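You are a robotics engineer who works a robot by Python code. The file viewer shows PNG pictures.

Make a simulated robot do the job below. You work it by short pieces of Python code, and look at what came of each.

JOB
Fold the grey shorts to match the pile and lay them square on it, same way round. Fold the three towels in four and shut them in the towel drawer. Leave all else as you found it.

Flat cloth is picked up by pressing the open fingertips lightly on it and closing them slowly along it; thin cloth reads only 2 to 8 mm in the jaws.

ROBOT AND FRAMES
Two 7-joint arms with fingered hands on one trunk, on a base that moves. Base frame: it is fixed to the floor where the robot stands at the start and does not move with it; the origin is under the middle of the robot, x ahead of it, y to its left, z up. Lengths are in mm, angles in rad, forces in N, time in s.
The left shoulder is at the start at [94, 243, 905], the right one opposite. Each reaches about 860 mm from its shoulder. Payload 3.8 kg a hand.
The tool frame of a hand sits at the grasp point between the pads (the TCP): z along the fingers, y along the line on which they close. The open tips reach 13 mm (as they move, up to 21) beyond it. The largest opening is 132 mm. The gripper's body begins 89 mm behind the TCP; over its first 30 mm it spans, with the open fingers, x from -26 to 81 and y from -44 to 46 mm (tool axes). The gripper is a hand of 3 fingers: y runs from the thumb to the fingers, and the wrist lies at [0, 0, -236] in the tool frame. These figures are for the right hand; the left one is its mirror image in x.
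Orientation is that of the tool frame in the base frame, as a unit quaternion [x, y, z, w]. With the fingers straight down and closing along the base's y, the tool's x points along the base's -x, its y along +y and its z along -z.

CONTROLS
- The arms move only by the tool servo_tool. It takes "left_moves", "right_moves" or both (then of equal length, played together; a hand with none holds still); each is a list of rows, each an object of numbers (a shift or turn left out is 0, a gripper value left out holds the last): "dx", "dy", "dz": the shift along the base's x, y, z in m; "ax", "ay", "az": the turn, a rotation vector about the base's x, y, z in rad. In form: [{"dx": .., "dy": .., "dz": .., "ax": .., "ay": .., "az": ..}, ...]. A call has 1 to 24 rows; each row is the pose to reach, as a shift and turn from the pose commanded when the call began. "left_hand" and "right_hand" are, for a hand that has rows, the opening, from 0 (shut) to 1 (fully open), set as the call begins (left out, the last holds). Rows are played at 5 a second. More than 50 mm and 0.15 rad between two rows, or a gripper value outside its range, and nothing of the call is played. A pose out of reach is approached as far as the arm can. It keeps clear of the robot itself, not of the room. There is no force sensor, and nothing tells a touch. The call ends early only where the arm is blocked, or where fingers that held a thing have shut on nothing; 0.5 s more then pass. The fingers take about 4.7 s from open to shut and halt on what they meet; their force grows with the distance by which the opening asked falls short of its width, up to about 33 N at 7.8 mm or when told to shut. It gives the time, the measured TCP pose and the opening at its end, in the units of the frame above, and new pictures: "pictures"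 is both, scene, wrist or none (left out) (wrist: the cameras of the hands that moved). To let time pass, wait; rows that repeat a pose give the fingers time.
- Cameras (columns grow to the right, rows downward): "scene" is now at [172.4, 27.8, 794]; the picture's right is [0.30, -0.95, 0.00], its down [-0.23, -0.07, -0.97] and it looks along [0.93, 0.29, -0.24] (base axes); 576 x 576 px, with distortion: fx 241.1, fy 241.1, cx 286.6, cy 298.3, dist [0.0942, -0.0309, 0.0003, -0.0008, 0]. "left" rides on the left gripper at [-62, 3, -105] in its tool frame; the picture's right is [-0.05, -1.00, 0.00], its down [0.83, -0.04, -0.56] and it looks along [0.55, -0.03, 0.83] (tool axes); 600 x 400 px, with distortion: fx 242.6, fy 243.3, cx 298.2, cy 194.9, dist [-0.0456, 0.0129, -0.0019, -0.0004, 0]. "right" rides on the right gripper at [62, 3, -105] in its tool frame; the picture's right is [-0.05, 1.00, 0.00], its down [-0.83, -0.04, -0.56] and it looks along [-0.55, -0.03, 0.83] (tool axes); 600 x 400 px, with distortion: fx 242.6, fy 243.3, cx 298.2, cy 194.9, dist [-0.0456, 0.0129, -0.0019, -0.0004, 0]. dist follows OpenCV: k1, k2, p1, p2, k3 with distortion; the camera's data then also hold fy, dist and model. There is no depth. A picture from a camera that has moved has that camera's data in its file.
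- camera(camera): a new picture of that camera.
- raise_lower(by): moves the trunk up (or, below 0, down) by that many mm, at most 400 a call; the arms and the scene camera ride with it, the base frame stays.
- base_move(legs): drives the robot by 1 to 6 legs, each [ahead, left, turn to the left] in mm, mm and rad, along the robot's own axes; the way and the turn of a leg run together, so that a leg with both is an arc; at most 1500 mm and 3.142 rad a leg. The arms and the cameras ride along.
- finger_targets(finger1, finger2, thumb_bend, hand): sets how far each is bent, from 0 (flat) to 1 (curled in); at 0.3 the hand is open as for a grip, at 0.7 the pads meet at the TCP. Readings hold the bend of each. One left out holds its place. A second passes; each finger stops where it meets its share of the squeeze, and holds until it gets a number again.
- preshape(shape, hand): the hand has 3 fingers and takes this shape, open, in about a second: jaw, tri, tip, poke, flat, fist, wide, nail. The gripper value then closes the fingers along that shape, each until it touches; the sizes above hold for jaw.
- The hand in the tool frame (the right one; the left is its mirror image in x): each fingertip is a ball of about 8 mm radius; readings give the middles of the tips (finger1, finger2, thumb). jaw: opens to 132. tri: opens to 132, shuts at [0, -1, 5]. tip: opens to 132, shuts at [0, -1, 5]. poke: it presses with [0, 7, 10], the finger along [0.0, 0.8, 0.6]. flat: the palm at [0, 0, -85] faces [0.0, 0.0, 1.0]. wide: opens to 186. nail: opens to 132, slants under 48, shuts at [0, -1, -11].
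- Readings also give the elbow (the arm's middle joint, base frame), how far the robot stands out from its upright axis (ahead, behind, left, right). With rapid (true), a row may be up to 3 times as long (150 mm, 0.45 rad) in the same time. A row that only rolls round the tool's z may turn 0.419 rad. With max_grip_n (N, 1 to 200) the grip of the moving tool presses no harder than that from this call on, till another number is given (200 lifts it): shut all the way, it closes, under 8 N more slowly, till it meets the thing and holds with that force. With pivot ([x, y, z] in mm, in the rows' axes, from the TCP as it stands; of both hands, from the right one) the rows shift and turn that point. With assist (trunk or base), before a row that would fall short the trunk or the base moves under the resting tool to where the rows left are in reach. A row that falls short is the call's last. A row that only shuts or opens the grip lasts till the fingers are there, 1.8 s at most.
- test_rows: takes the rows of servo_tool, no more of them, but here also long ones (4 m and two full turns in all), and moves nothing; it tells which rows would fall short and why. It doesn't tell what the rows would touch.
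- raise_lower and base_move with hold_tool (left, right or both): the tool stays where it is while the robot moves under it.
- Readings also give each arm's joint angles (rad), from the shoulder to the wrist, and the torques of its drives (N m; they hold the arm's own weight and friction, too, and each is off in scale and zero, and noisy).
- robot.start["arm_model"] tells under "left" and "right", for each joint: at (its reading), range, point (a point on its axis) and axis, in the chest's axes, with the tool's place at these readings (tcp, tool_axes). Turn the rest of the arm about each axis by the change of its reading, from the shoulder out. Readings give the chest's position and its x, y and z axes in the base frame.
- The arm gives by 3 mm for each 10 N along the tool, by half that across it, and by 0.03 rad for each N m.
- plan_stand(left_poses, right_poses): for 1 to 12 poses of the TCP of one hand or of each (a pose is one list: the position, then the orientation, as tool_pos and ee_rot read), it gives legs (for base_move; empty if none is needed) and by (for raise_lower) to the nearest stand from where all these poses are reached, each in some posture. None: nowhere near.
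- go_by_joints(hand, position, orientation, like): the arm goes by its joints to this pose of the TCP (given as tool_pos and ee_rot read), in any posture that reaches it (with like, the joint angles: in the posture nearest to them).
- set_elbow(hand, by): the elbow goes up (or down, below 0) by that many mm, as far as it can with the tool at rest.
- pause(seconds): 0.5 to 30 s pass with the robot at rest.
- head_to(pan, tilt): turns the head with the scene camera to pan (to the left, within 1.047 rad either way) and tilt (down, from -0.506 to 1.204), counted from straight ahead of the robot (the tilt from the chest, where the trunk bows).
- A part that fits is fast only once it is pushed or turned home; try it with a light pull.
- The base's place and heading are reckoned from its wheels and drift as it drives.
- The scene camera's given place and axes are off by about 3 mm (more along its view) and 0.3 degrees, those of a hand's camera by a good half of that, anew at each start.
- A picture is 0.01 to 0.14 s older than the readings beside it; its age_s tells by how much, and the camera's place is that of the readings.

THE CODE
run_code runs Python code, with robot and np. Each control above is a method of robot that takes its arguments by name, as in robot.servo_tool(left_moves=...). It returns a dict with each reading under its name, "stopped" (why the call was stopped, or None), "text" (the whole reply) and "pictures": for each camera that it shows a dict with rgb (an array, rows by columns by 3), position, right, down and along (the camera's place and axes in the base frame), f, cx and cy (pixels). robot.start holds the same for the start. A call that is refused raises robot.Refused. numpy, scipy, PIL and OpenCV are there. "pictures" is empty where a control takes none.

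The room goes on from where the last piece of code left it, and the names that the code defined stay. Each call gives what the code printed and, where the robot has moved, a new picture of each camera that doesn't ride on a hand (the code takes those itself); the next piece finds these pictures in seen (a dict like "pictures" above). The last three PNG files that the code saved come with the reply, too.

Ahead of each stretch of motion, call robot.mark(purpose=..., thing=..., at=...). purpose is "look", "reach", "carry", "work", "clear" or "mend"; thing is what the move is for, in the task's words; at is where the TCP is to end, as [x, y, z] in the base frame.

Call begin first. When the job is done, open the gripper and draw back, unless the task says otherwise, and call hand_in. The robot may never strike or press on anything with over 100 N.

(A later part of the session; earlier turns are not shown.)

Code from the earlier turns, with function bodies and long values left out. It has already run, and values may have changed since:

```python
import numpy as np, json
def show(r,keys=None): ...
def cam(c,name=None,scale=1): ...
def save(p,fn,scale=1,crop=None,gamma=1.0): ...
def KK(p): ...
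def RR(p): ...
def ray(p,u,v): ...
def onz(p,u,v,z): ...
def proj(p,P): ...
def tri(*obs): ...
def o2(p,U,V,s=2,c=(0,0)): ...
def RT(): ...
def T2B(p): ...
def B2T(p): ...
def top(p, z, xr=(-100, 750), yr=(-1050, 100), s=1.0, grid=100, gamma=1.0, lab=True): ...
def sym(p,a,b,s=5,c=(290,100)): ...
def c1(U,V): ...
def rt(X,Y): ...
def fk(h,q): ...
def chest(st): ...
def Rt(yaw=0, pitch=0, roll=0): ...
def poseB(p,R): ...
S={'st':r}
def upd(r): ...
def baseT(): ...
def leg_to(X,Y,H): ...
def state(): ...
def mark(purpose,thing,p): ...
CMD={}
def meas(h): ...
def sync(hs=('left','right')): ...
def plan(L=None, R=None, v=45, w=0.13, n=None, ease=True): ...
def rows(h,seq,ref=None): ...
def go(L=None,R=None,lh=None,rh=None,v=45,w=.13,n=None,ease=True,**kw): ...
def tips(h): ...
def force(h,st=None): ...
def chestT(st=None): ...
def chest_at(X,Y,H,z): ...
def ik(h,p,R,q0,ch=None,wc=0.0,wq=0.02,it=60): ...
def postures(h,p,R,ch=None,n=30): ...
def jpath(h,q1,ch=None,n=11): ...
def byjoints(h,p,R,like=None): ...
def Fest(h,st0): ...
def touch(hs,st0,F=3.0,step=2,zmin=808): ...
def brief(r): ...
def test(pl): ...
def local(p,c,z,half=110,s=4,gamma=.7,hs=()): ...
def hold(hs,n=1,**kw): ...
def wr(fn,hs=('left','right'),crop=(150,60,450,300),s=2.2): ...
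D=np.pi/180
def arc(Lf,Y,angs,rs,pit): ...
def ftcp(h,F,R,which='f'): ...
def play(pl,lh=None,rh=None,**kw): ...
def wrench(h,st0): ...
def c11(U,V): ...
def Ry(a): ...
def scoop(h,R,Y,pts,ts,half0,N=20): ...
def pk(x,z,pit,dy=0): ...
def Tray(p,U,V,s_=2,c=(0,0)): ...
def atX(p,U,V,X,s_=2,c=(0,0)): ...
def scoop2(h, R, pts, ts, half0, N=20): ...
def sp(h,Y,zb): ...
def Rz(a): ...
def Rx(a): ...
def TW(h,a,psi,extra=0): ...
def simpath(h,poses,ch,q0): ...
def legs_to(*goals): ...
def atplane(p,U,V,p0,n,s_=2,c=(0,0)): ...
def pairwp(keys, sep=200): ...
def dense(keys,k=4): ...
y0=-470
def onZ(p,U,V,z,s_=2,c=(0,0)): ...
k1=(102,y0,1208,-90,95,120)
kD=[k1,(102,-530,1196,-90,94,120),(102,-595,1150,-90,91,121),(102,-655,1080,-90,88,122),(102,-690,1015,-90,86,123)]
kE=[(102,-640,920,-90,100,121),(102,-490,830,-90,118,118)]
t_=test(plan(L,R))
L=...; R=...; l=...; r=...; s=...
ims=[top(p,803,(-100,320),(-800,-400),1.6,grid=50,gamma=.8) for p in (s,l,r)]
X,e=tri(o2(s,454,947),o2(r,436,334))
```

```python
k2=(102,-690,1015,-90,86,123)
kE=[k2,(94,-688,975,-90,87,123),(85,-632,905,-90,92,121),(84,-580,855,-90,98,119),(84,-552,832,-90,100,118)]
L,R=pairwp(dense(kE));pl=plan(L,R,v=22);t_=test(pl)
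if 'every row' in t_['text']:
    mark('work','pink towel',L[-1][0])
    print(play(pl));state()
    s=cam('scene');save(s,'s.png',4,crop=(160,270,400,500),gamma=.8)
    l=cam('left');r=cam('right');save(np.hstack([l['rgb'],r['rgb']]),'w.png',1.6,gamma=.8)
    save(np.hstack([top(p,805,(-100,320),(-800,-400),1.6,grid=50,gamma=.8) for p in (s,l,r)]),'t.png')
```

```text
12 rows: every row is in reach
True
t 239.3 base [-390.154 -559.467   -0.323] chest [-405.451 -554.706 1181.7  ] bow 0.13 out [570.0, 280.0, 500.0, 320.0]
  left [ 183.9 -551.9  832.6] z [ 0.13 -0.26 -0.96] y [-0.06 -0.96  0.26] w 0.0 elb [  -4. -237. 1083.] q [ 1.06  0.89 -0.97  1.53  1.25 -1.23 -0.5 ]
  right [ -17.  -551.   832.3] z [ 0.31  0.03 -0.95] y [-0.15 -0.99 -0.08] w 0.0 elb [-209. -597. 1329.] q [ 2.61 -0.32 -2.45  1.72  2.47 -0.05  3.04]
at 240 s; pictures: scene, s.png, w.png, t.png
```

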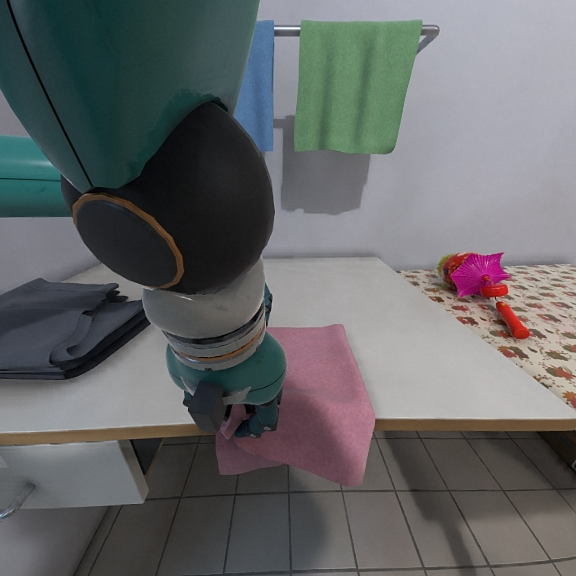

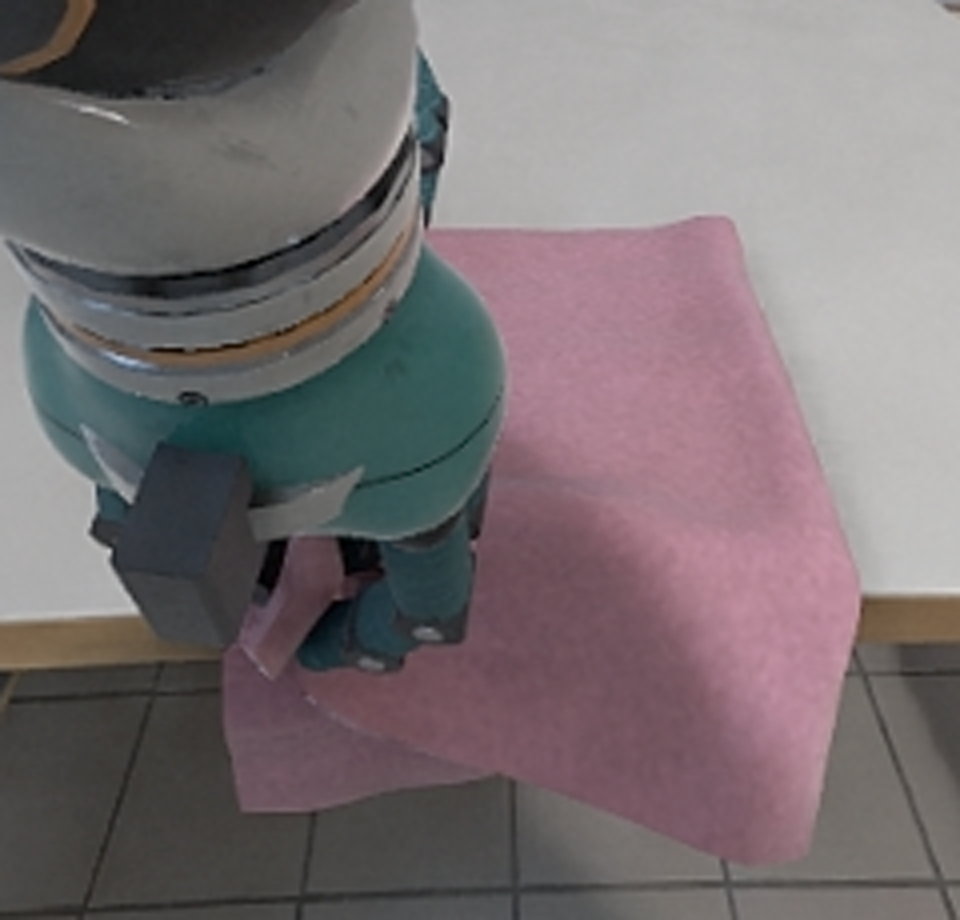

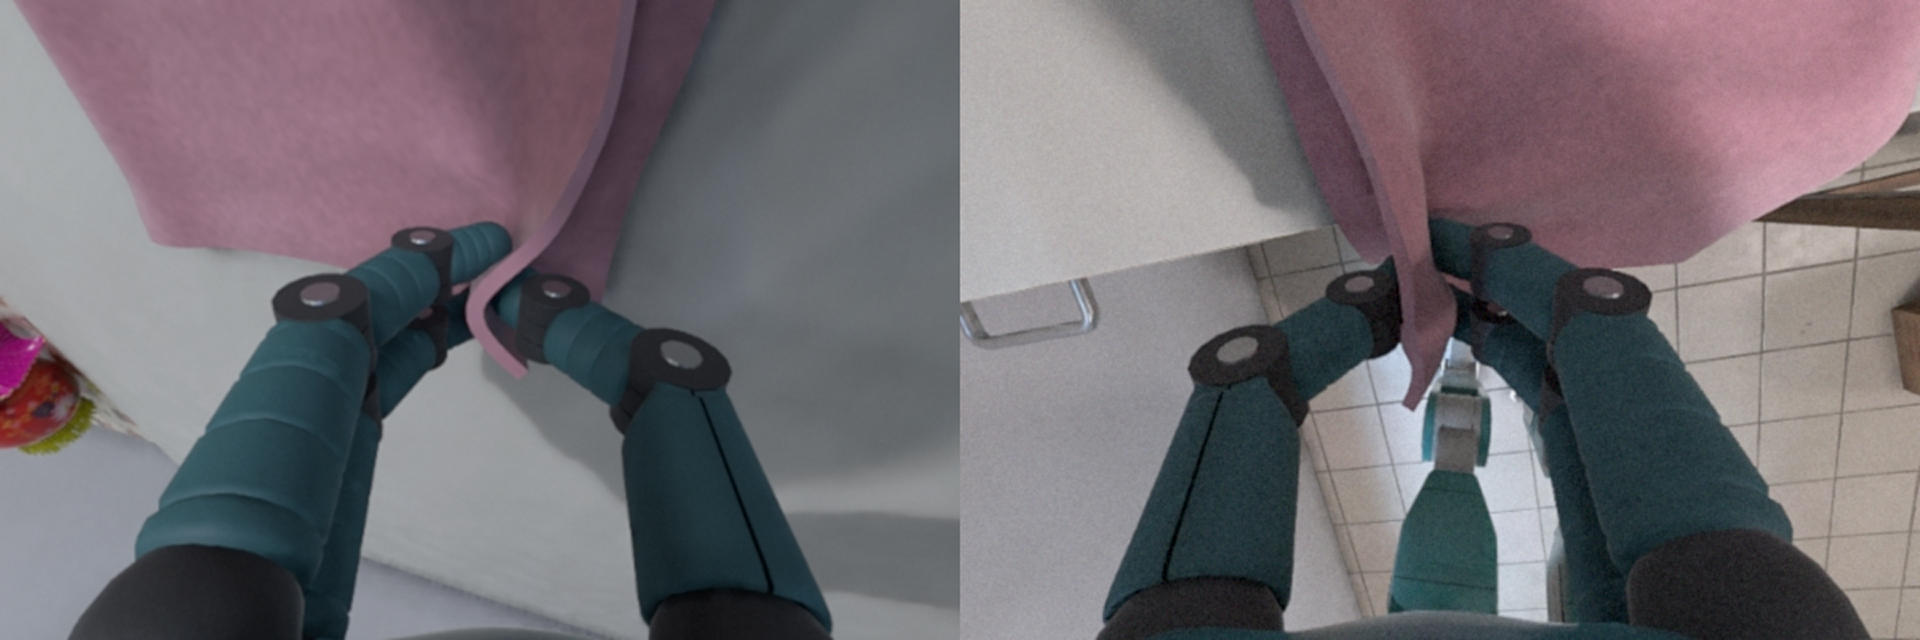

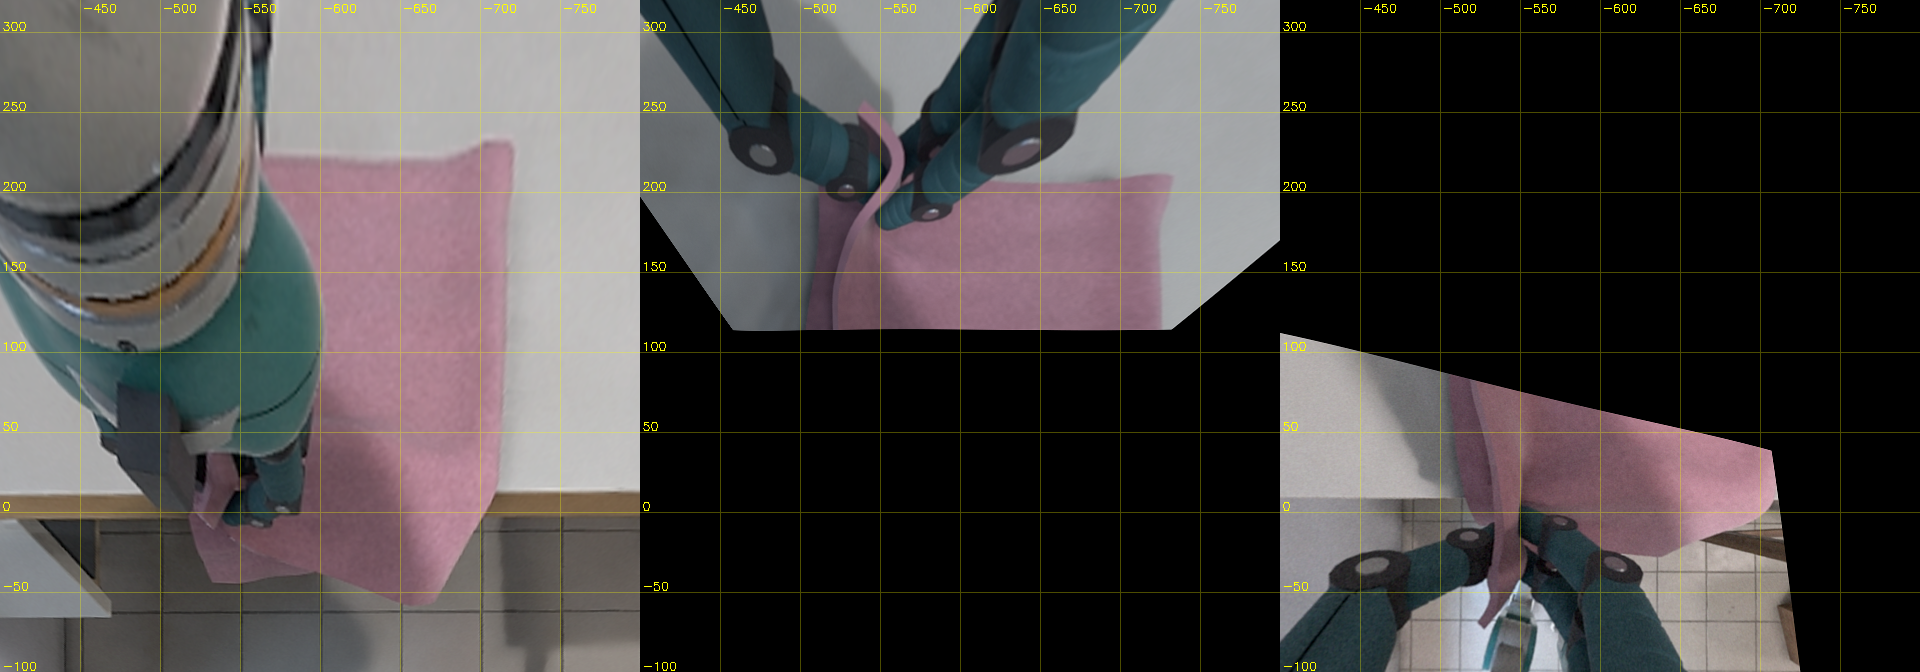

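```python
pL,pR=CMD['left'][0].copy(),CMD['right'][0].copy();RL,RR_=CMD['left'][1],CMD['right'][1]
def sweep(p,R,d,dz=-5,lift=55):
    d=np.array(d,float)
    return [(p+d*k+[0,0,z],R) for k,z in((3,dz/2),(5,dz),(7,dz),(12,dz),(22,dz),(34,dz),(46,dz+2),(56,dz+14),(62,dz+38),(64,lift))]
pl={'left':sweep(pL,RL,(0,1,0)),'right':sweep(pR,RR_,(0,1,0))}
t_=test(pl)
if 'every row' in t_['text']:
    mark('clear','pink towel',pl['left'][-1][0])
    print(play(pl,lh=.3,rh=.3));state()
    s=cam('scene');save(s,'s.png',4,crop=(160,270,400,500),gamma=.8)
    l=cam('left');r=cam('right');save(np.hstack([l['rgb'],r['rgb']]),'w.png',1.6,gamma=.8)
    save(np.hstack([top(p,805,(-100,320),(-800,-400),1.6,grid=50,gamma=.8) for p in (s,l,r)]),'t.png')
```

```text
10 rows: every row is in reach
True
t 242.6 base [-390.154 -559.467   -0.323] chest [-404.183 -555.008 1180.5  ] bow 0.14 out [560.0, 280.0, 550.0, 310.0]
  left [ 184.  -487.7  887.3] z [ 0.13 -0.26 -0.96] y [-0.06 -0.97  0.26] w 41.2 elb [ -17. -181. 1120.] q [ 1.05  1.11 -0.9   1.67  1.39 -1.27 -0.56]
  right [ -16.  -487.8  887.1] z [ 0.31  0.03 -0.95] y [-0.14 -0.99 -0.08] w 40.7 elb [-224. -598. 1358.] q [ 2.7  -0.25 -2.27  1.62  2.56 -0.28  2.96]
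at 243 s; pictures: scene, s.png, w.png, t.png
```

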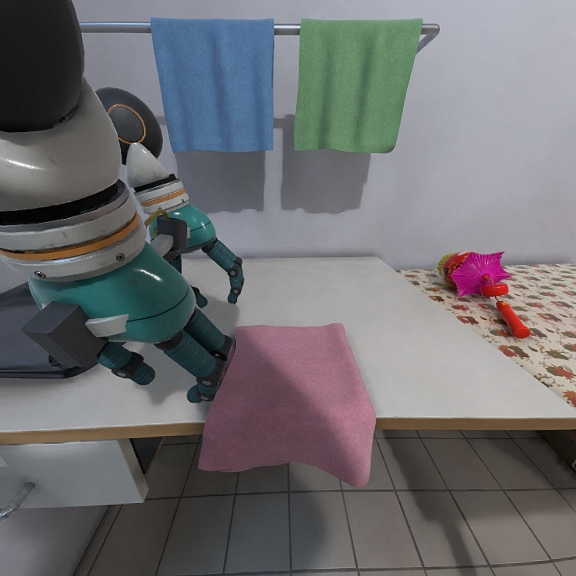

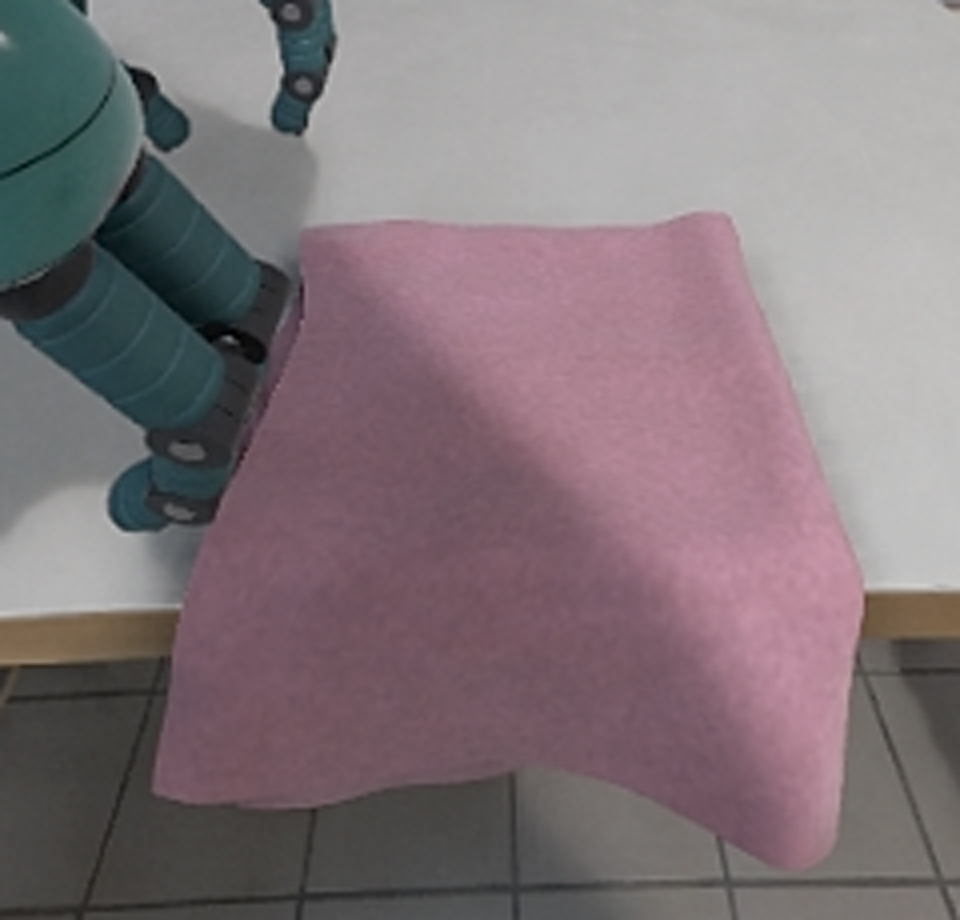

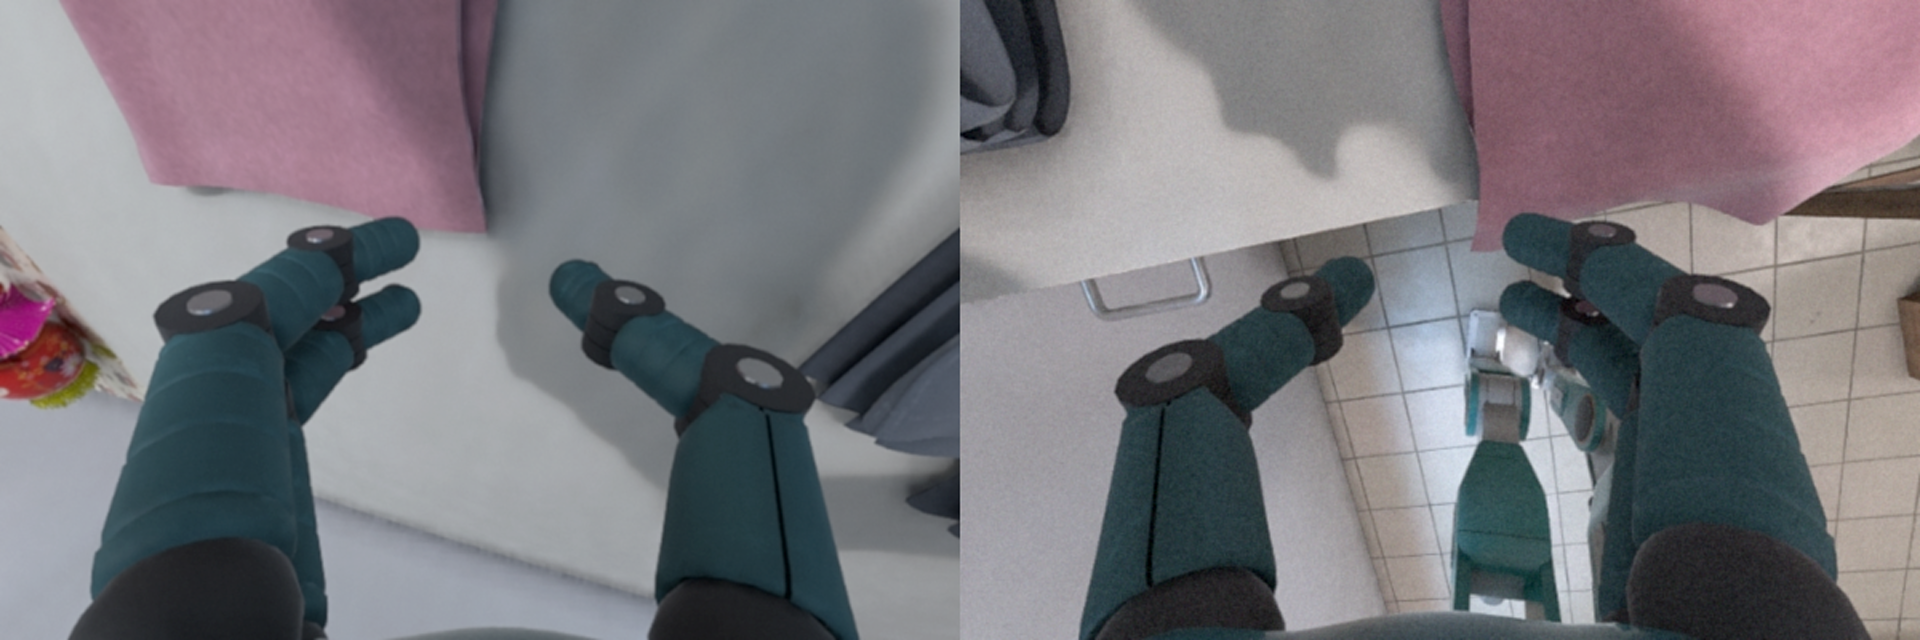

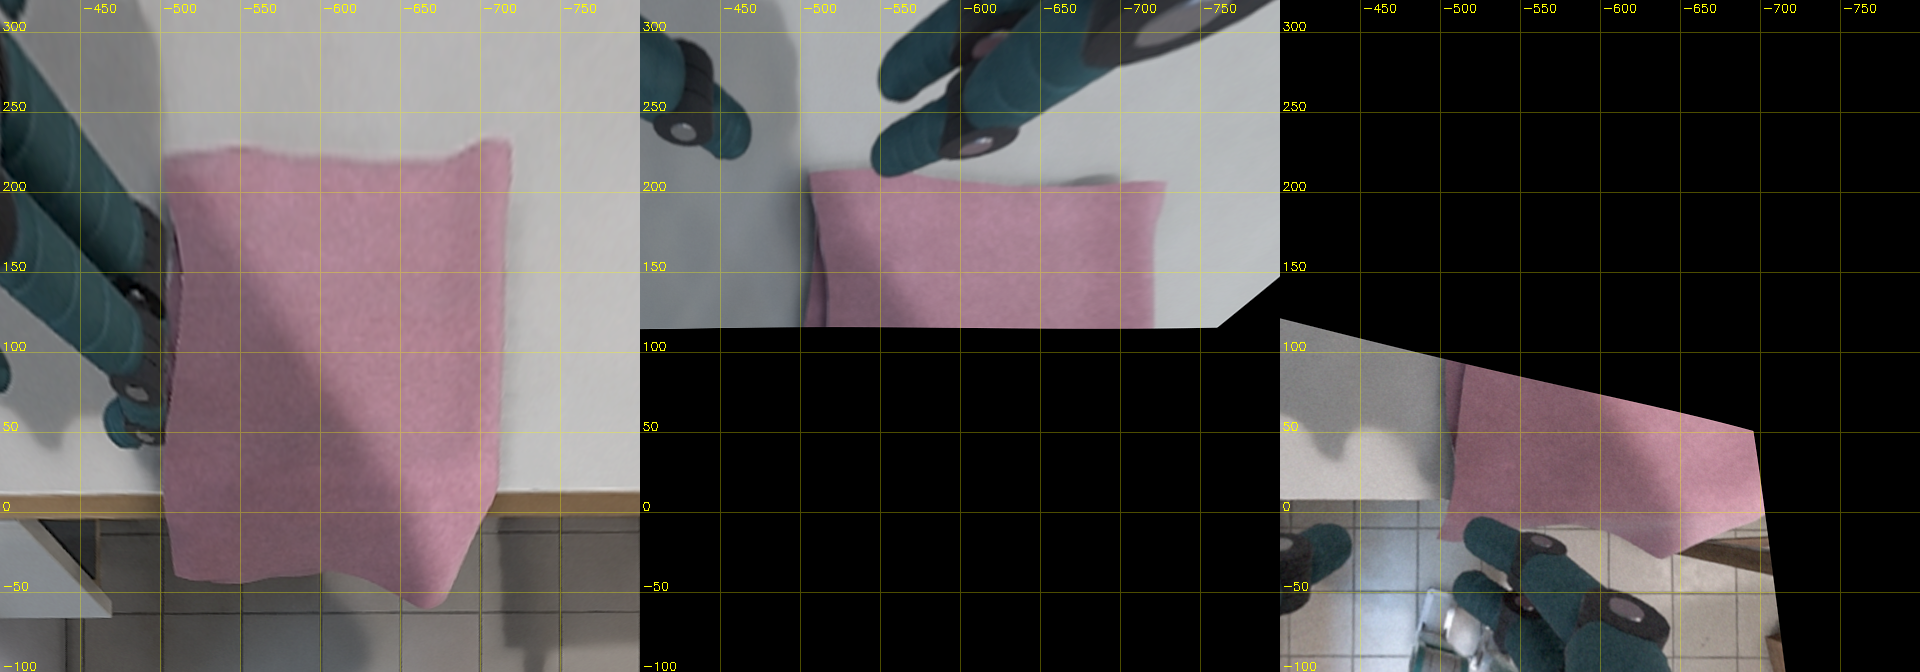

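```python
c4=(160,270)
for nm,a,b_ in (('near-left',(155,792),(513,250)),('near-right',(800,868),(802,223))):
    X,e=tri(o2(s,*a,4,c4),o2(r,*b_,1.6));print(nm,B2T(X).round(),e)
# near edge: scene rays against right-camera edge curve
def curve_tri(pa,A,pb,Bc):
    # A: pixel pts in pa ; Bc: polyline pixel pts in pb
    Bc=np.array(Bc,float);t=np.linspace(0,len(Bc)-1,200);Bd=np.stack([np.interp(t,np.arange(len(Bc)),Bc[:,i]) for i in(0,1)],1)
    for u,v in A:
        best=min(((np.abs(np.array(e)).sum(),X) for X,e in (tri((pa,u,v),(pb,*q)) for q in Bd)),key=lambda x:x[0]);print(B2T(best[1]).round(),round(best[0],1))
A=[o2(s,U,V,4,c4)[1:] for U,V in((240,803),(380,788),(520,767),(640,795),(740,848))]
Bc=[o2(r,U-960,V,1.6)[1:] for U,V in((1473,250),(1540,232),(1600,212),(1650,201),(1700,204),(1762,223))]
curve_tri(s,A,r,Bc)
print('table edge (r cam)',onZ(r,1400-960,210,800,1.6).round(),onZ(r,1100-960,273,800,1.6).round())
print('far edge (l cam)',[onZ(l,U,V,809,1.6).round() for U,V in((486,233),(300,203),(153,182))])
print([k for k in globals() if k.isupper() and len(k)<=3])
```

```text
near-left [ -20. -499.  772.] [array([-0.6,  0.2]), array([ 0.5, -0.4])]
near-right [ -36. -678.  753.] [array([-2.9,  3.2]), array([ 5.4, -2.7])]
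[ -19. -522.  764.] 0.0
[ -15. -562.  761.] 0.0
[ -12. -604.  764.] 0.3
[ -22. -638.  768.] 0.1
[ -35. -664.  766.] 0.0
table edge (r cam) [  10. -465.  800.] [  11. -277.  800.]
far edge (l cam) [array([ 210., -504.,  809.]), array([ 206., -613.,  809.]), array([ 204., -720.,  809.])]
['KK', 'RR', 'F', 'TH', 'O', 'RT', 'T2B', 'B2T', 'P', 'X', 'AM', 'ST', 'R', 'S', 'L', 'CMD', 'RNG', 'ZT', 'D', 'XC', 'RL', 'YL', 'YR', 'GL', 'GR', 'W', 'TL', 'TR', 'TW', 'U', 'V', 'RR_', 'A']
at 243 s; pictures: none, as the robot has not moved
```

```python
mark('reach','pink towel',(-80,-538,790))
r=upd(robot.base_move(legs=legs_to((-405,-612,0.0)))); sync(); state()
EL=Rt(-16*D,98*D);ER=Rt(16*D,98*D)
def EW(h,a): return Ry(a*D)@(EL if h=='left' else ER)
pre={'left':np.array([-85,-520,795.]),'right':np.array([-85,-700,795.])}
pl=plan(L=[((60,-440,905),EW('left',80)),((-50,-490,870),EW('left',45)),(pre['left'],EL)],R=[((-60,-600,900),EW('right',80)),((-85,-690,860),EW('right',45)),(pre['right'],ER)])
t_=test(pl);print(t_['text'])
```

```text
t 244.4 base [-408.064 -612.008   -0.01 ] chest [-419.331 -611.249 1180.7  ] bow 0.14 out [560.0, 280.0, 550.0, 320.0]
  left [ 119.4 -366.3  887.4] z [ 0.2  -0.21 -0.96] y [ 0.24 -0.94  0.26] w 41.2 elb [-166. -136. 1120.] q [ 1.05  1.1  -0.9   1.67  1.39 -1.27 -0.56]
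  right [ -71.1 -427.9  887.4] z [ 0.29  0.12 -0.95] y [ 0.17 -0.98 -0.08] w 40.7 elb [-235. -597. 1358.] q [ 2.7  -0.25 -2.27  1.62  2.56 -0.28  2.96]
23 rows: left hand would fall short: row 16 (row 16: joint 4 at its end (1 is at the shoulder); short by 21.0 mm and 0.105 rad; another posture of the arm reac | right hand would fall short: row 12, 13, 14, 15, 16, 17, 18, 19, 20, 21, 22, 23 (row 12: joint 3, 5 at its end (1 is at the shoulder); short by 9.0 mm
left hand would fall short: row 16 (row 16: joint 4 at its end (1 is at the shoulder); short by 21.0 mm and 0.105 rad; another posture of the arm reaches the last pose; with assist the robot looks for a place from which the rows are in reach)
right hand would fall short: row 12, 13, 14, 15, 16, 17, 18, 19, 20, 21, 22, 23 (row 12: joint 3, 5 at its end (1 is at the shoulder); short by 9.0 mm and 0.052 rad; another posture of the arm reaches the last pose; with assist the robot looks for a place from which the rows are in reach)
left fingertips at the last pose, as now bent (base frame): [[409.0, -141.0, 823.0], [423.0, -121.0, 823.0], [422.0, -135.0, 767.0]]
right fingertips at the last pose, as now bent (base frame): [[358.0, -289.0, 823.0], [357.0, -313.0, 823.0], [364.0, -301.0, 767.0]]
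at 244 s; pictures: scene
```

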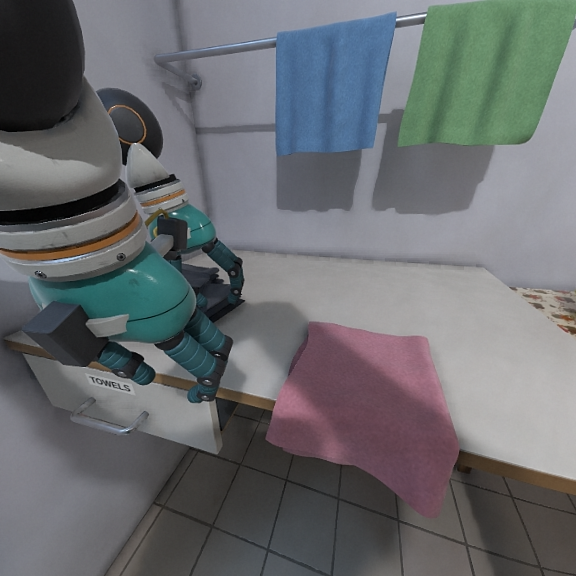

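```python
postures('left',pre['left'],EL);postures('right',pre['right'],ER)
def t1(**k):
    pl=plan(**k);N=len(next(iter(pl.values()))); idx=np.unique(np.round(np.linspace(0,N-1,min(N,24))).astype(int))
    r=robot.test_rows(**{h+'_moves':rows(h,[s[i] for i in idx]) for h,s in pl.items()});t=r['text']
    print(N,'OK' if 'every row' in t else ' | '.join(x[:140] for x in t.split('\n') if 'short' in x));return pl if 'every row' in t else None
Lw=[((80,-420,895),EW('left',75)),((-30,-480,850),EW('left',40)),(pre['left'],EL)]
for mid in([((-60,-620,880),EW('right',80)),((-70,-720,840),EW('right',45))],
           [((-20,-640,900),EW('right',60)),((-50,-740,850),EW('right',25))],
           [((-40,-700,880),Rz(-.5)@EW('right',70)),((-60,-760,840),EW('right',35))],
           [((-40,-640,880),Rz(-.8)@EW('right',55)),((-60,-730,840),Rz(-.3)@EW('right',20))],
           [((-40,-640,880),Rx(.6)@Rz(-.5)@EW('right',80)),((-50,-720,840),Rx(.5)@EW('right',45))],
           ):
    t1(L=Lw,R=mid+[(pre['right'],ER)])
```

```text
left [-0.21  0.43 -0.82  1.78  0.94  0.73 -0.85] margin 0.73 elb [-490. -254.  889.]
left [-0.02  0.57 -1.08  1.79 -1.9  -0.97  2.13] margin 0.72 elb [-428. -215.  895.]
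left [ 0.47  0.67 -1.7   1.8   1.64  1.51 -1.09] margin 0.50 elb [-283. -204.  921.]
left [ 0.48  0.67 -1.7   1.8  -1.5  -1.51  2.05] margin 0.50 elb [-282. -204.  921.]
left [-0.46  0.06 -0.42  1.77 -0.07  0.51 -0.07] margin 0.46 elb [-562. -368.  897.]
left [-0.55 -0.22 -0.19  1.77  2.4  -0.64 -2.69] margin 0.18 elb [-568. -451.  913.]
right [-0.2   0.42 -0.83  1.78  0.94  0.72 -0.85] margin 0.73 elb [-493. -965.  888.]
right [-0.    0.57 -1.1   1.79 -1.9  -0.96  2.12] margin 0.73 elb [ -431. -1005.   893.]
right [ 0.5   0.65 -1.72  1.79  1.65  1.51 -1.09] margin 0.50 elb [ -283. -1017.   921.]
right [ 0.5   0.65 -1.72  1.79 -1.49 -1.51  2.05] margin 0.50 elb [ -282. -1016.   921.]
right [-0.45  0.05 -0.43  1.77 -0.08  0.51 -0.07] margin 0.46 elb [-563. -852.  896.]
right [-0.54 -0.21 -0.21  1.76  2.39 -0.63 -2.69] margin 0.19 elb [-569. -770.  912.]
23 right hand would fall short: row 11, 12, 13, 14, 15, 16, 17, 18, 19, 20, 21, 22, 23 (row 11: joint 3, 5 at its end (1 is at the shoulder); s
23 right hand would fall short: row 9, 10, 11, 12, 13, 14, 15, 16, 17, 18, 19, 20, 21, 22, 23 (row 9: joint 1, 2, 3, 5 at its end (1 is at the 
23 right hand would fall short: row 7, 8, 9, 10, 11, 12, 13, 14, 15, 16, 17, 18, 19, 20, 21, 22, 23 (row 7: joint 3, 5 at its end (1 is at the 
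23 right hand would fall short: row 8, 9, 10, 11, 12, 13, 14, 15, 16, 17, 18, 19, 20, 21, 22, 23 (row 8: joint 1, 2, 7 at its end (1 is at the 
25 right hand would fall short: row 6, 7, 8, 9, 10, 11, 12, 13, 14, 15, 16, 17, 18, 19, 20, 21, 22, 23, 24 (row 6: joint 3, 5 at its end (1 is
at 244 s; pictures: scene
```

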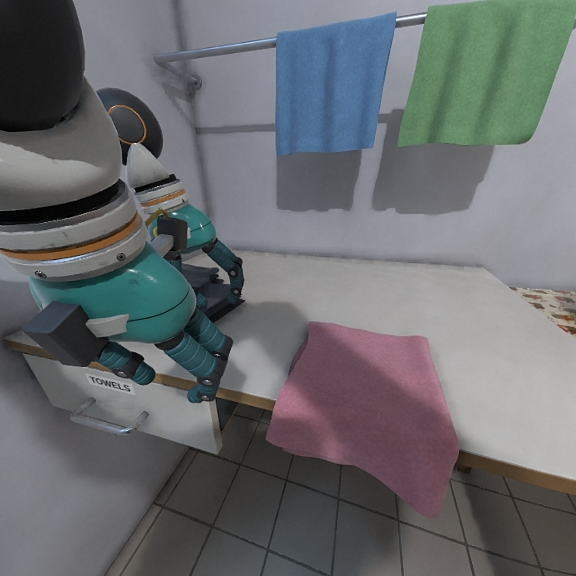

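```python
def jpath(h,q0,q1,n=11):
    c,Rc=chestT()
    for t in np.linspace(0,1,n):
        q=np.array(q0)*(1-t)+np.array(q1)*t;P,Rr,pts,axs=fk(h,q)
        print('%.1f'%t,(c+Rc@P).round(),(Rc@Rr)[:,2].round(2),'wr',(c+Rc@pts[5]).round(),'elb',(c+Rc@pts[3]).round())
q0=S['st']['right_joint angles']
jpath('right',q0,[-0.2,0.42,-0.83,1.78,0.94,0.72,-0.85]);print()
jpath('right',q0,[-0.42,0.15,-0.5,1.78,0.2,0.55,-0.3])
t1(R=[((-40,-600,885),Rz(-.6)@EW('right',98)),((-40,-720,870),EW('right',85))])
```

```text
0.0 [ -71. -427.  888.] [ 0.29  0.12 -0.95] wr [-139. -457. 1112.] elb [-235. -597. 1358.]
0.1 [-165. -385.  842.] [-0.02  0.32 -0.95] wr [-160. -460. 1066.] elb [-171. -624. 1316.]
0.2 [-244. -337.  848.] [-0.28  0.53 -0.8 ] wr [-178. -463. 1037.] elb [-121. -658. 1256.]
0.3 [-285. -294.  892.] [-0.41  0.74 -0.54] wr [-188. -468. 1019.] elb [ -91. -698. 1184.]
0.4 [-276. -268.  949.] [-0.38  0.9  -0.23] wr [-187. -480. 1003.] elb [ -86. -742. 1106.]
0.5 [-224. -270.  993.] [-0.19  0.98  0.05] wr [-179. -501.  980.] elb [-106. -788. 1028.]
0.6 [-148. -306. 1004.] [0.09 0.96 0.25] wr [-170. -534.  946.] elb [-152. -833.  959.]
0.7 [ -77. -378.  977.] [0.41 0.85 0.32] wr [-172. -580.  900.] elb [-220. -875.  905.]
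0.8 [ -35. -476.  921.] [0.67 0.67 0.31] wr [-193. -635.  848.] elb [-304. -912.  872.]
0.9 [ -37. -588.  854.] [0.85 0.47 0.23] wr [-239. -698.  799.] elb [-398. -942.  866.]
1.0 [ -83. -700.  796.] [0.95 0.27 0.14] wr [-309. -764.  763.] elb [-493. -964.  887.]

0.0 [ -71. -427.  888.] [ 0.29  0.12 -0.95] wr [-139. -457. 1112.] elb [-235. -597. 1358.]
0.1 [-191. -381.  832.] [-0.06  0.31 -0.95] wr [-177. -454. 1057.] elb [-172. -619. 1306.]
0.2 [-298. -326.  849.] [-0.36  0.52 -0.78] wr [-212. -448. 1032.] elb [-126. -647. 1238.]
0.3 [-354. -275.  919.] [-0.52  0.72 -0.46] wr [-232. -445. 1028.] elb [-103. -681. 1160.]
0.4 [-342. -243. 1009.] [-0.48  0.87 -0.08] wr [-229. -449. 1029.] elb [-106. -718. 1077.]
0.5 [-268. -245. 1079.] [-0.26  0.93  0.25] wr [-208. -466. 1020.] elb [-136. -756.  998.]
0.6 [-163. -290. 1099.] [0.08 0.89 0.45] wr [-181. -499.  991.] elb [-191. -792.  930.]
0.7 [ -67. -373. 1062.] [0.42 0.75 0.52] wr [-166. -550.  940.] elb [-268. -825.  881.]
0.8 [ -14. -483.  984.] [0.69 0.56 0.46] wr [-177. -616.  875.] elb [-360. -852.  856.]
0.9 [ -21. -602.  889.] [0.86 0.38 0.33] wr [-225. -692.  810.] elb [-460. -871.  860.]
1.0 [ -86. -712.  805.] [0.95 0.25 0.17] wr [-311. -771.  763.] elb [-557. -882.  894.]
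12 right hand would fall short: row 8, 9, 10, 11, 12 (row 8: joint 3, 5 at its end (1 is at the shoulder); short by 13.0 mm and 0.052 rad; anot
at 244 s; pictures: scene
```

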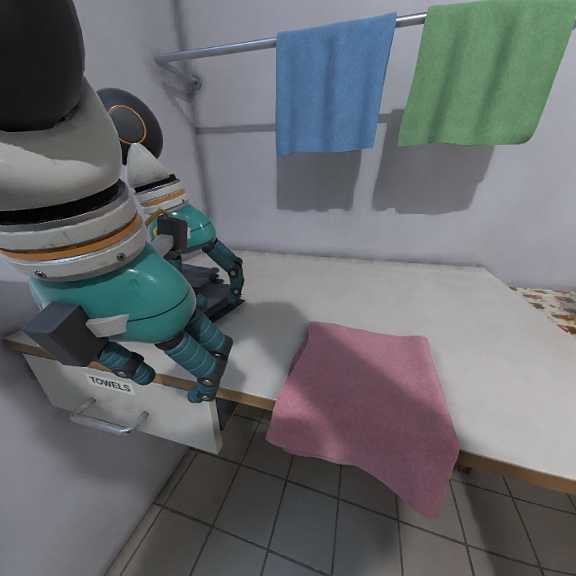

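```python
def Rzy(z,yaw):
    z=np.array(z,float);z/=np.linalg.norm(z);y=Rz(yaw*D)@[1,0,0];y-=z*(y@z);y/=np.linalg.norm(y);return np.stack([np.cross(y,z),y,z],1)
for w1,w2 in [
 ([(-70,-520,885),Rzy((0.15,0.3,-.92),-45)],[(-70,-660,865),Rzy((0.3,0.45,-.85),0)]),
 ([(-70,-520,885),Rzy((0.25,0.4,-.88),-45)],[(-70,-660,865),Rzy((0.4,0.5,-.8),0)]),
 ([(-70,-520,885),Rzy((0.0,0.2,-.92),-30)],[(-70,-660,865),Rzy((0.2,0.45,-.85),10)]),
 ([(-70,-470,885),Rzy((0.2,0.5,-.85),-30)],[(-70,-600,865),Rzy((0.45,0.6,-.65),10)]),
 ]:
    t1(R=[tuple(w1),tuple(w2)]);t1(R=[tuple(w1),tuple(w2),((-75,-700,830),EW('right',40)),(pre['right'],ER)])
```

```text
12 right hand would fall short: row 10, 11, 12 (row 10: joint 3, 5 at its end (1 is at the shoulder); short by 10.0 mm and 0.035 rad; another p
23 right hand would fall short: row 10, 11, 12, 13, 14, 15, 16, 17, 18, 19, 20, 21, 22, 23 (row 10: joint 3, 5 at its end (1 is at the shoulder
12 right hand would fall short: row 10, 11, 12 (row 10: joint 3, 5 at its end (1 is at the shoulder); short by 29.0 mm and 0.122 rad; another p
23 right hand would fall short: row 9, 10, 11, 12, 13, 14, 15, 16, 17, 18, 19, 20, 21, 22, 23 (row 9: joint 3, 5 at its end (1 is at the should
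14 OK
26 right hand would fall short: row 14, 15, 16, 17, 18, 19, 20 (row 14: joint 3, 5 at its end (1 is at the shoulder); short by 12.0 mm and 0.14
13 OK
24 right hand would fall short: row 14, 15, 16, 17, 18, 19, 20, 21, 22, 23, 24 (row 14: joint 3, 5 at its end (1 is at the shoulder); short by
at 244 s; pictures: scene
```

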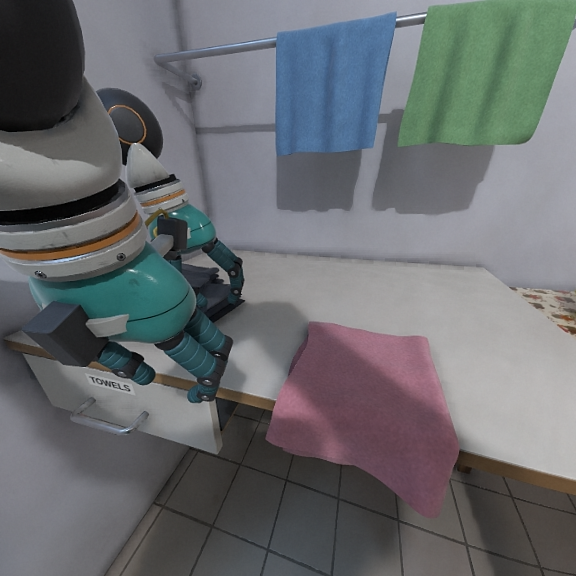

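```python
def selfmotion(h,p,R,q0,steps=40,ds=.1,pr=True):
    c,Rc=chestT();q=ik(h,p,R,q0,it=8)[0];out=[];prev=None
    for i in range(steps):
        P,Rr,pts,axs=fk(h,q);J=np.vstack([np.cross(axs,P-pts).T/300,axs.T]);n=np.linalg.svd(J)[2][-1]
        if prev is None:
            e0=(Rc@pts[3])[2];e1=(Rc@fk(h,q+.01*n)[2][3])[2];n*=1 if e1<e0 else -1
        elif n@prev<0:n=-n
        prev=n;q=ik(h,p,R,q+ds*n,it=8)[0];out.append(q)
        if pr and i%4==3: print(q.round(2),(c+Rc@fk(h,q)[2][3]).round())
    return out
selfmotion('right',*CMD['right'],q0,steps=48);print()
for p,R in(((-60,-620,880),EW('right',80)),((-70,-680,860),EW('right',55))):
    o=postures('right',p,R)
    for q,e,pts,m in o:
        c,Rc=chestT();P=np.array([c+Rc@fk('right',np.array(q0)*(1-t)+q*t)[0] for t in np.linspace(0,1,15)]);lin=np.linspace(P[0],P[-1],15)
        print('  ',q.round(2),'dev',np.linalg.norm(P-lin,axis=1).max().round(),'minz',P[:,2].min().round(),'maxX',P[:,0].max().round())
```

```text
[ 2.76 -0.3  -2.31  1.62  2.86 -0.25  2.72] [-252. -586. 1357.]
[ 2.76 -0.3  -2.31  1.62  2.86 -0.25  2.72] [-252. -586. 1357.]
[ 2.76 -0.3  -2.31  1.62  2.86 -0.25  2.72] [-252. -586. 1357.]
[ 2.76 -0.3  -2.31  1.62  2.86 -0.25  2.72] [-252. -586. 1357.]
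[ 2.76 -0.3  -2.31  1.62  2.86 -0.25  2.72] [-252. -586. 1357.]
[ 2.76 -0.3  -2.31  1.62  2.86 -0.25  2.72] [-252. -586. 1357.]
[ 2.76 -0.3  -2.31  1.62  2.86 -0.25  2.72] [-252. -586. 1357.]
[ 2.76 -0.3  -2.31  1.62  2.86 -0.25  2.72] [-252. -586. 1357.]
[ 2.76 -0.3  -2.31  1.62  2.86 -0.25  2.72] [-252. -586. 1357.]
[ 2.76 -0.3  -2.31  1.62  2.86 -0.25  2.72] [-252. -586. 1357.]
[ 2.76 -0.3  -2.31  1.62  2.86 -0.25  2.72] [-252. -586. 1357.]
[ 2.76 -0.3  -2.31  1.62  2.86 -0.25  2.72] [-252. -586. 1357.]

right [ 1.1   0.67 -1.14  2.28 -2.31  1.52 -1.46] margin 0.24 elb [-117. -980. 1051.]
right [ 1.1   0.67 -1.14  2.28  0.83 -1.52  1.68] margin 0.24 elb [-117. -980. 1051.]
right [ 1.63  0.76 -1.68  2.28 -2.23  1.09 -1.09] margin 0.23 elb [ -74. -958. 1203.]
right [ 2.5   0.17 -2.54  2.25 -0.03 -0.41 -2.6 ] margin 0.03 elb [-147. -719. 1393.]
   [ 1.1   0.67 -1.14  2.28 -2.31  1.52 -1.46] dev 362.0 minz 877.0 maxX -60.0
   [ 1.1   0.67 -1.14  2.28  0.83 -1.52  1.68] dev 161.0 minz 853.0 maxX -60.0
   [ 2.5   0.17 -2.54  2.25 -0.03 -0.41 -2.6 ] dev 75.0 minz 880.0 maxX -1.0
   [ 1.63  0.76 -1.68  2.28 -2.23  1.09 -1.09] dev 229.0 minz 867.0 maxX -60.0
right [-0.06  0.08 -0.55  2.48 -0.12 -1.48  0.41] margin 0.03 elb [-442. -865.  857.]
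right [ 0.4   0.63 -0.94  2.5  -0.01 -1.53  1.19] margin 0.01 elb [ -291. -1016.   917.]
   [ 0.4   0.63 -0.94  2.5  -0.01 -1.53  1.19] dev 240.0 minz 823.0 maxX -70.0
   [-0.06  0.08 -0.55  2.48 -0.12 -1.48  0.41] dev 414.0 minz 807.0 maxX -69.0
at 244 s; pictures: none, as the robot has not moved
```

```python
c,Rc=chestT();res=[];rs=np.random.RandomState(1)
for i in range(250):
    p=np.array([rs.uniform(-70,40),rs.uniform(-720,-620),rs.uniform(865,890)]);a=rs.uniform(30,100)
    R=EW('right',a)
    qs=np.array([1.3,.7,-1.4,2.1,1.2,-1.3,1.5])+rs.randn(7)*[.5,.2,.4,.1,.5,.3,.4]
    q,e,pts,m=ik('right',p,R,qs,it=25)
    if e>2 or m<.15 or pts[3][2]>1200: continue
    P=np.array([c+Rc@fk('right',np.array(q0)*(1-t)+q*t)[0] for t in np.linspace(0,1,13)]);lin=np.linspace(P[0],P[-1],13)
    res.append((np.linalg.norm(P-lin,axis=1).max(),P[:,2].min(),p,a,q,pts[3]))
res.sort(key=lambda x:x[0])
for d,mz,p,a,q,e in res[:12]: print(round(d),round(mz),p.round(),round(a),q.round(2),e.round())
```

```text
55 832 [  32. -680.  867.] 47 [ 1.45  0.85 -1.85  2.28  0.05 -1.25  2.16] [  -97. -1003.  1152.]
56 860 [  12. -663.  874.] 64 [ 1.57  0.87 -1.76  2.26  0.53 -1.08  2.05] [ -90. -996. 1192.]
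61 857 [ -12. -646.  869.] 69 [ 1.58  0.82 -1.75  2.27  0.62 -1.1   2.07] [ -83. -979. 1190.]
65 852 [  27. -658.  884.] 54 [ 1.51  0.83 -1.76  2.28  0.31 -1.21  2.09] [ -89. -991. 1172.]
72 832 [  14. -671.  882.] 46 [ 1.41  0.83 -1.81  2.34  0.04 -1.36  2.12] [ -97. -999. 1141.]
74 866 [  -4. -624.  874.] 72 [ 1.56  0.77 -1.65  2.19  0.75 -1.1   1.98] [ -78. -967. 1182.]
74 869 [  22. -650.  869.] 73 [ 1.54  0.85 -1.65  2.13  0.81 -1.    1.85] [ -89. -992. 1185.]
74 812 [  14. -666.  866.] 39 [ 1.33  0.77 -1.85  2.29 -0.15 -1.44  2.13] [-100. -991. 1108.]
74 882 [   7. -666.  889.] 74 [ 1.56  0.93 -1.62  2.22  0.86 -1.02  1.84] [  -99. -1011.  1198.]
78 871 [ -49. -632.  871.] 83 [ 1.53  0.81 -1.59  2.23  0.98 -1.08  1.89] [ -84. -981. 1179.]
78 878 [ -51. -703.  878.] 82 [ 1.43  1.06 -1.54  2.36  0.96 -1.06  1.76] [ -129. -1054.  1182.]
79 866 [ -38. -707.  865.] 78 [ 1.38  1.05 -1.55  2.35  0.82 -1.06  1.78] [ -132. -1057.  1168.]
at 244 s; pictures: none, as the robot has not moved
```

```python
mark('reach','pink towel',pre['right'])
byjoints('right',(-5,-660,885),EW('right',66),like=[1.55,0.87,-1.72,2.27,0.55,-1.1,2.05]);state()
pl=t1(L=Lw,R=[((-15,-670,872),EW('right',60)),((-45,-690,838),EW('right',36)),(pre['right'],ER)])
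if pl:
    print(play(pl,lh=.78,rh=.78));state()
    s=cam('scene');l=cam('left');r=cam('right');save(l,'l.png',2,gamma=.8);save(r,'r.png',2,gamma=.8);save(s,'s.png',2,gamma=.8)
```

```text
t 247.7 base [-408.031 -612.102   -0.009] chest [-418.669 -611.02  1180.5  ] bow 0.14 out [560.0, 280.0, 550.0, 460.0]
  left [ 119.6 -365.9  887. ] z [ 0.2  -0.21 -0.96] y [ 0.24 -0.94  0.26] w 41.2 elb [-166. -136. 1120.] q [ 1.05  1.11 -0.9   1.67  1.39 -1.27 -0.56]
  right [  -5.1 -660.7  885.2] z [ 0.52  0.27 -0.81] y [ 0.85 -0.04  0.53] w 40.7 elb [  -95. -1004.  1178.] q [ 1.51  0.89 -1.65  2.32  0.59 -1.16  1.99]
21 OK
True
t 252.4 base [-408.125 -612.135   -0.009] chest [-419.585 -611.125 1180.8  ] bow 0.14 out [350.0, 280.0, 480.0, 460.0]
  left [ -85.1 -520.4  795.1] z [ 0.95 -0.27  0.13] y [-0.13  0.04  0.99] w 101.6 elb [-414. -209.  897.] q [ 0.02  0.6  -1.14  1.8  -1.85 -1.02  2.1 ]
  right [ -84.8 -699.   794.6] z [0.95 0.28 0.13] y [-0.13 -0.04  0.99] w 101.4 elb [-228. -994.  937.] q [ 0.69  0.6  -1.96  1.79 -1.34 -1.72  2.09]
at 252 s; pictures: scene, l.png, r.png, s.png
```

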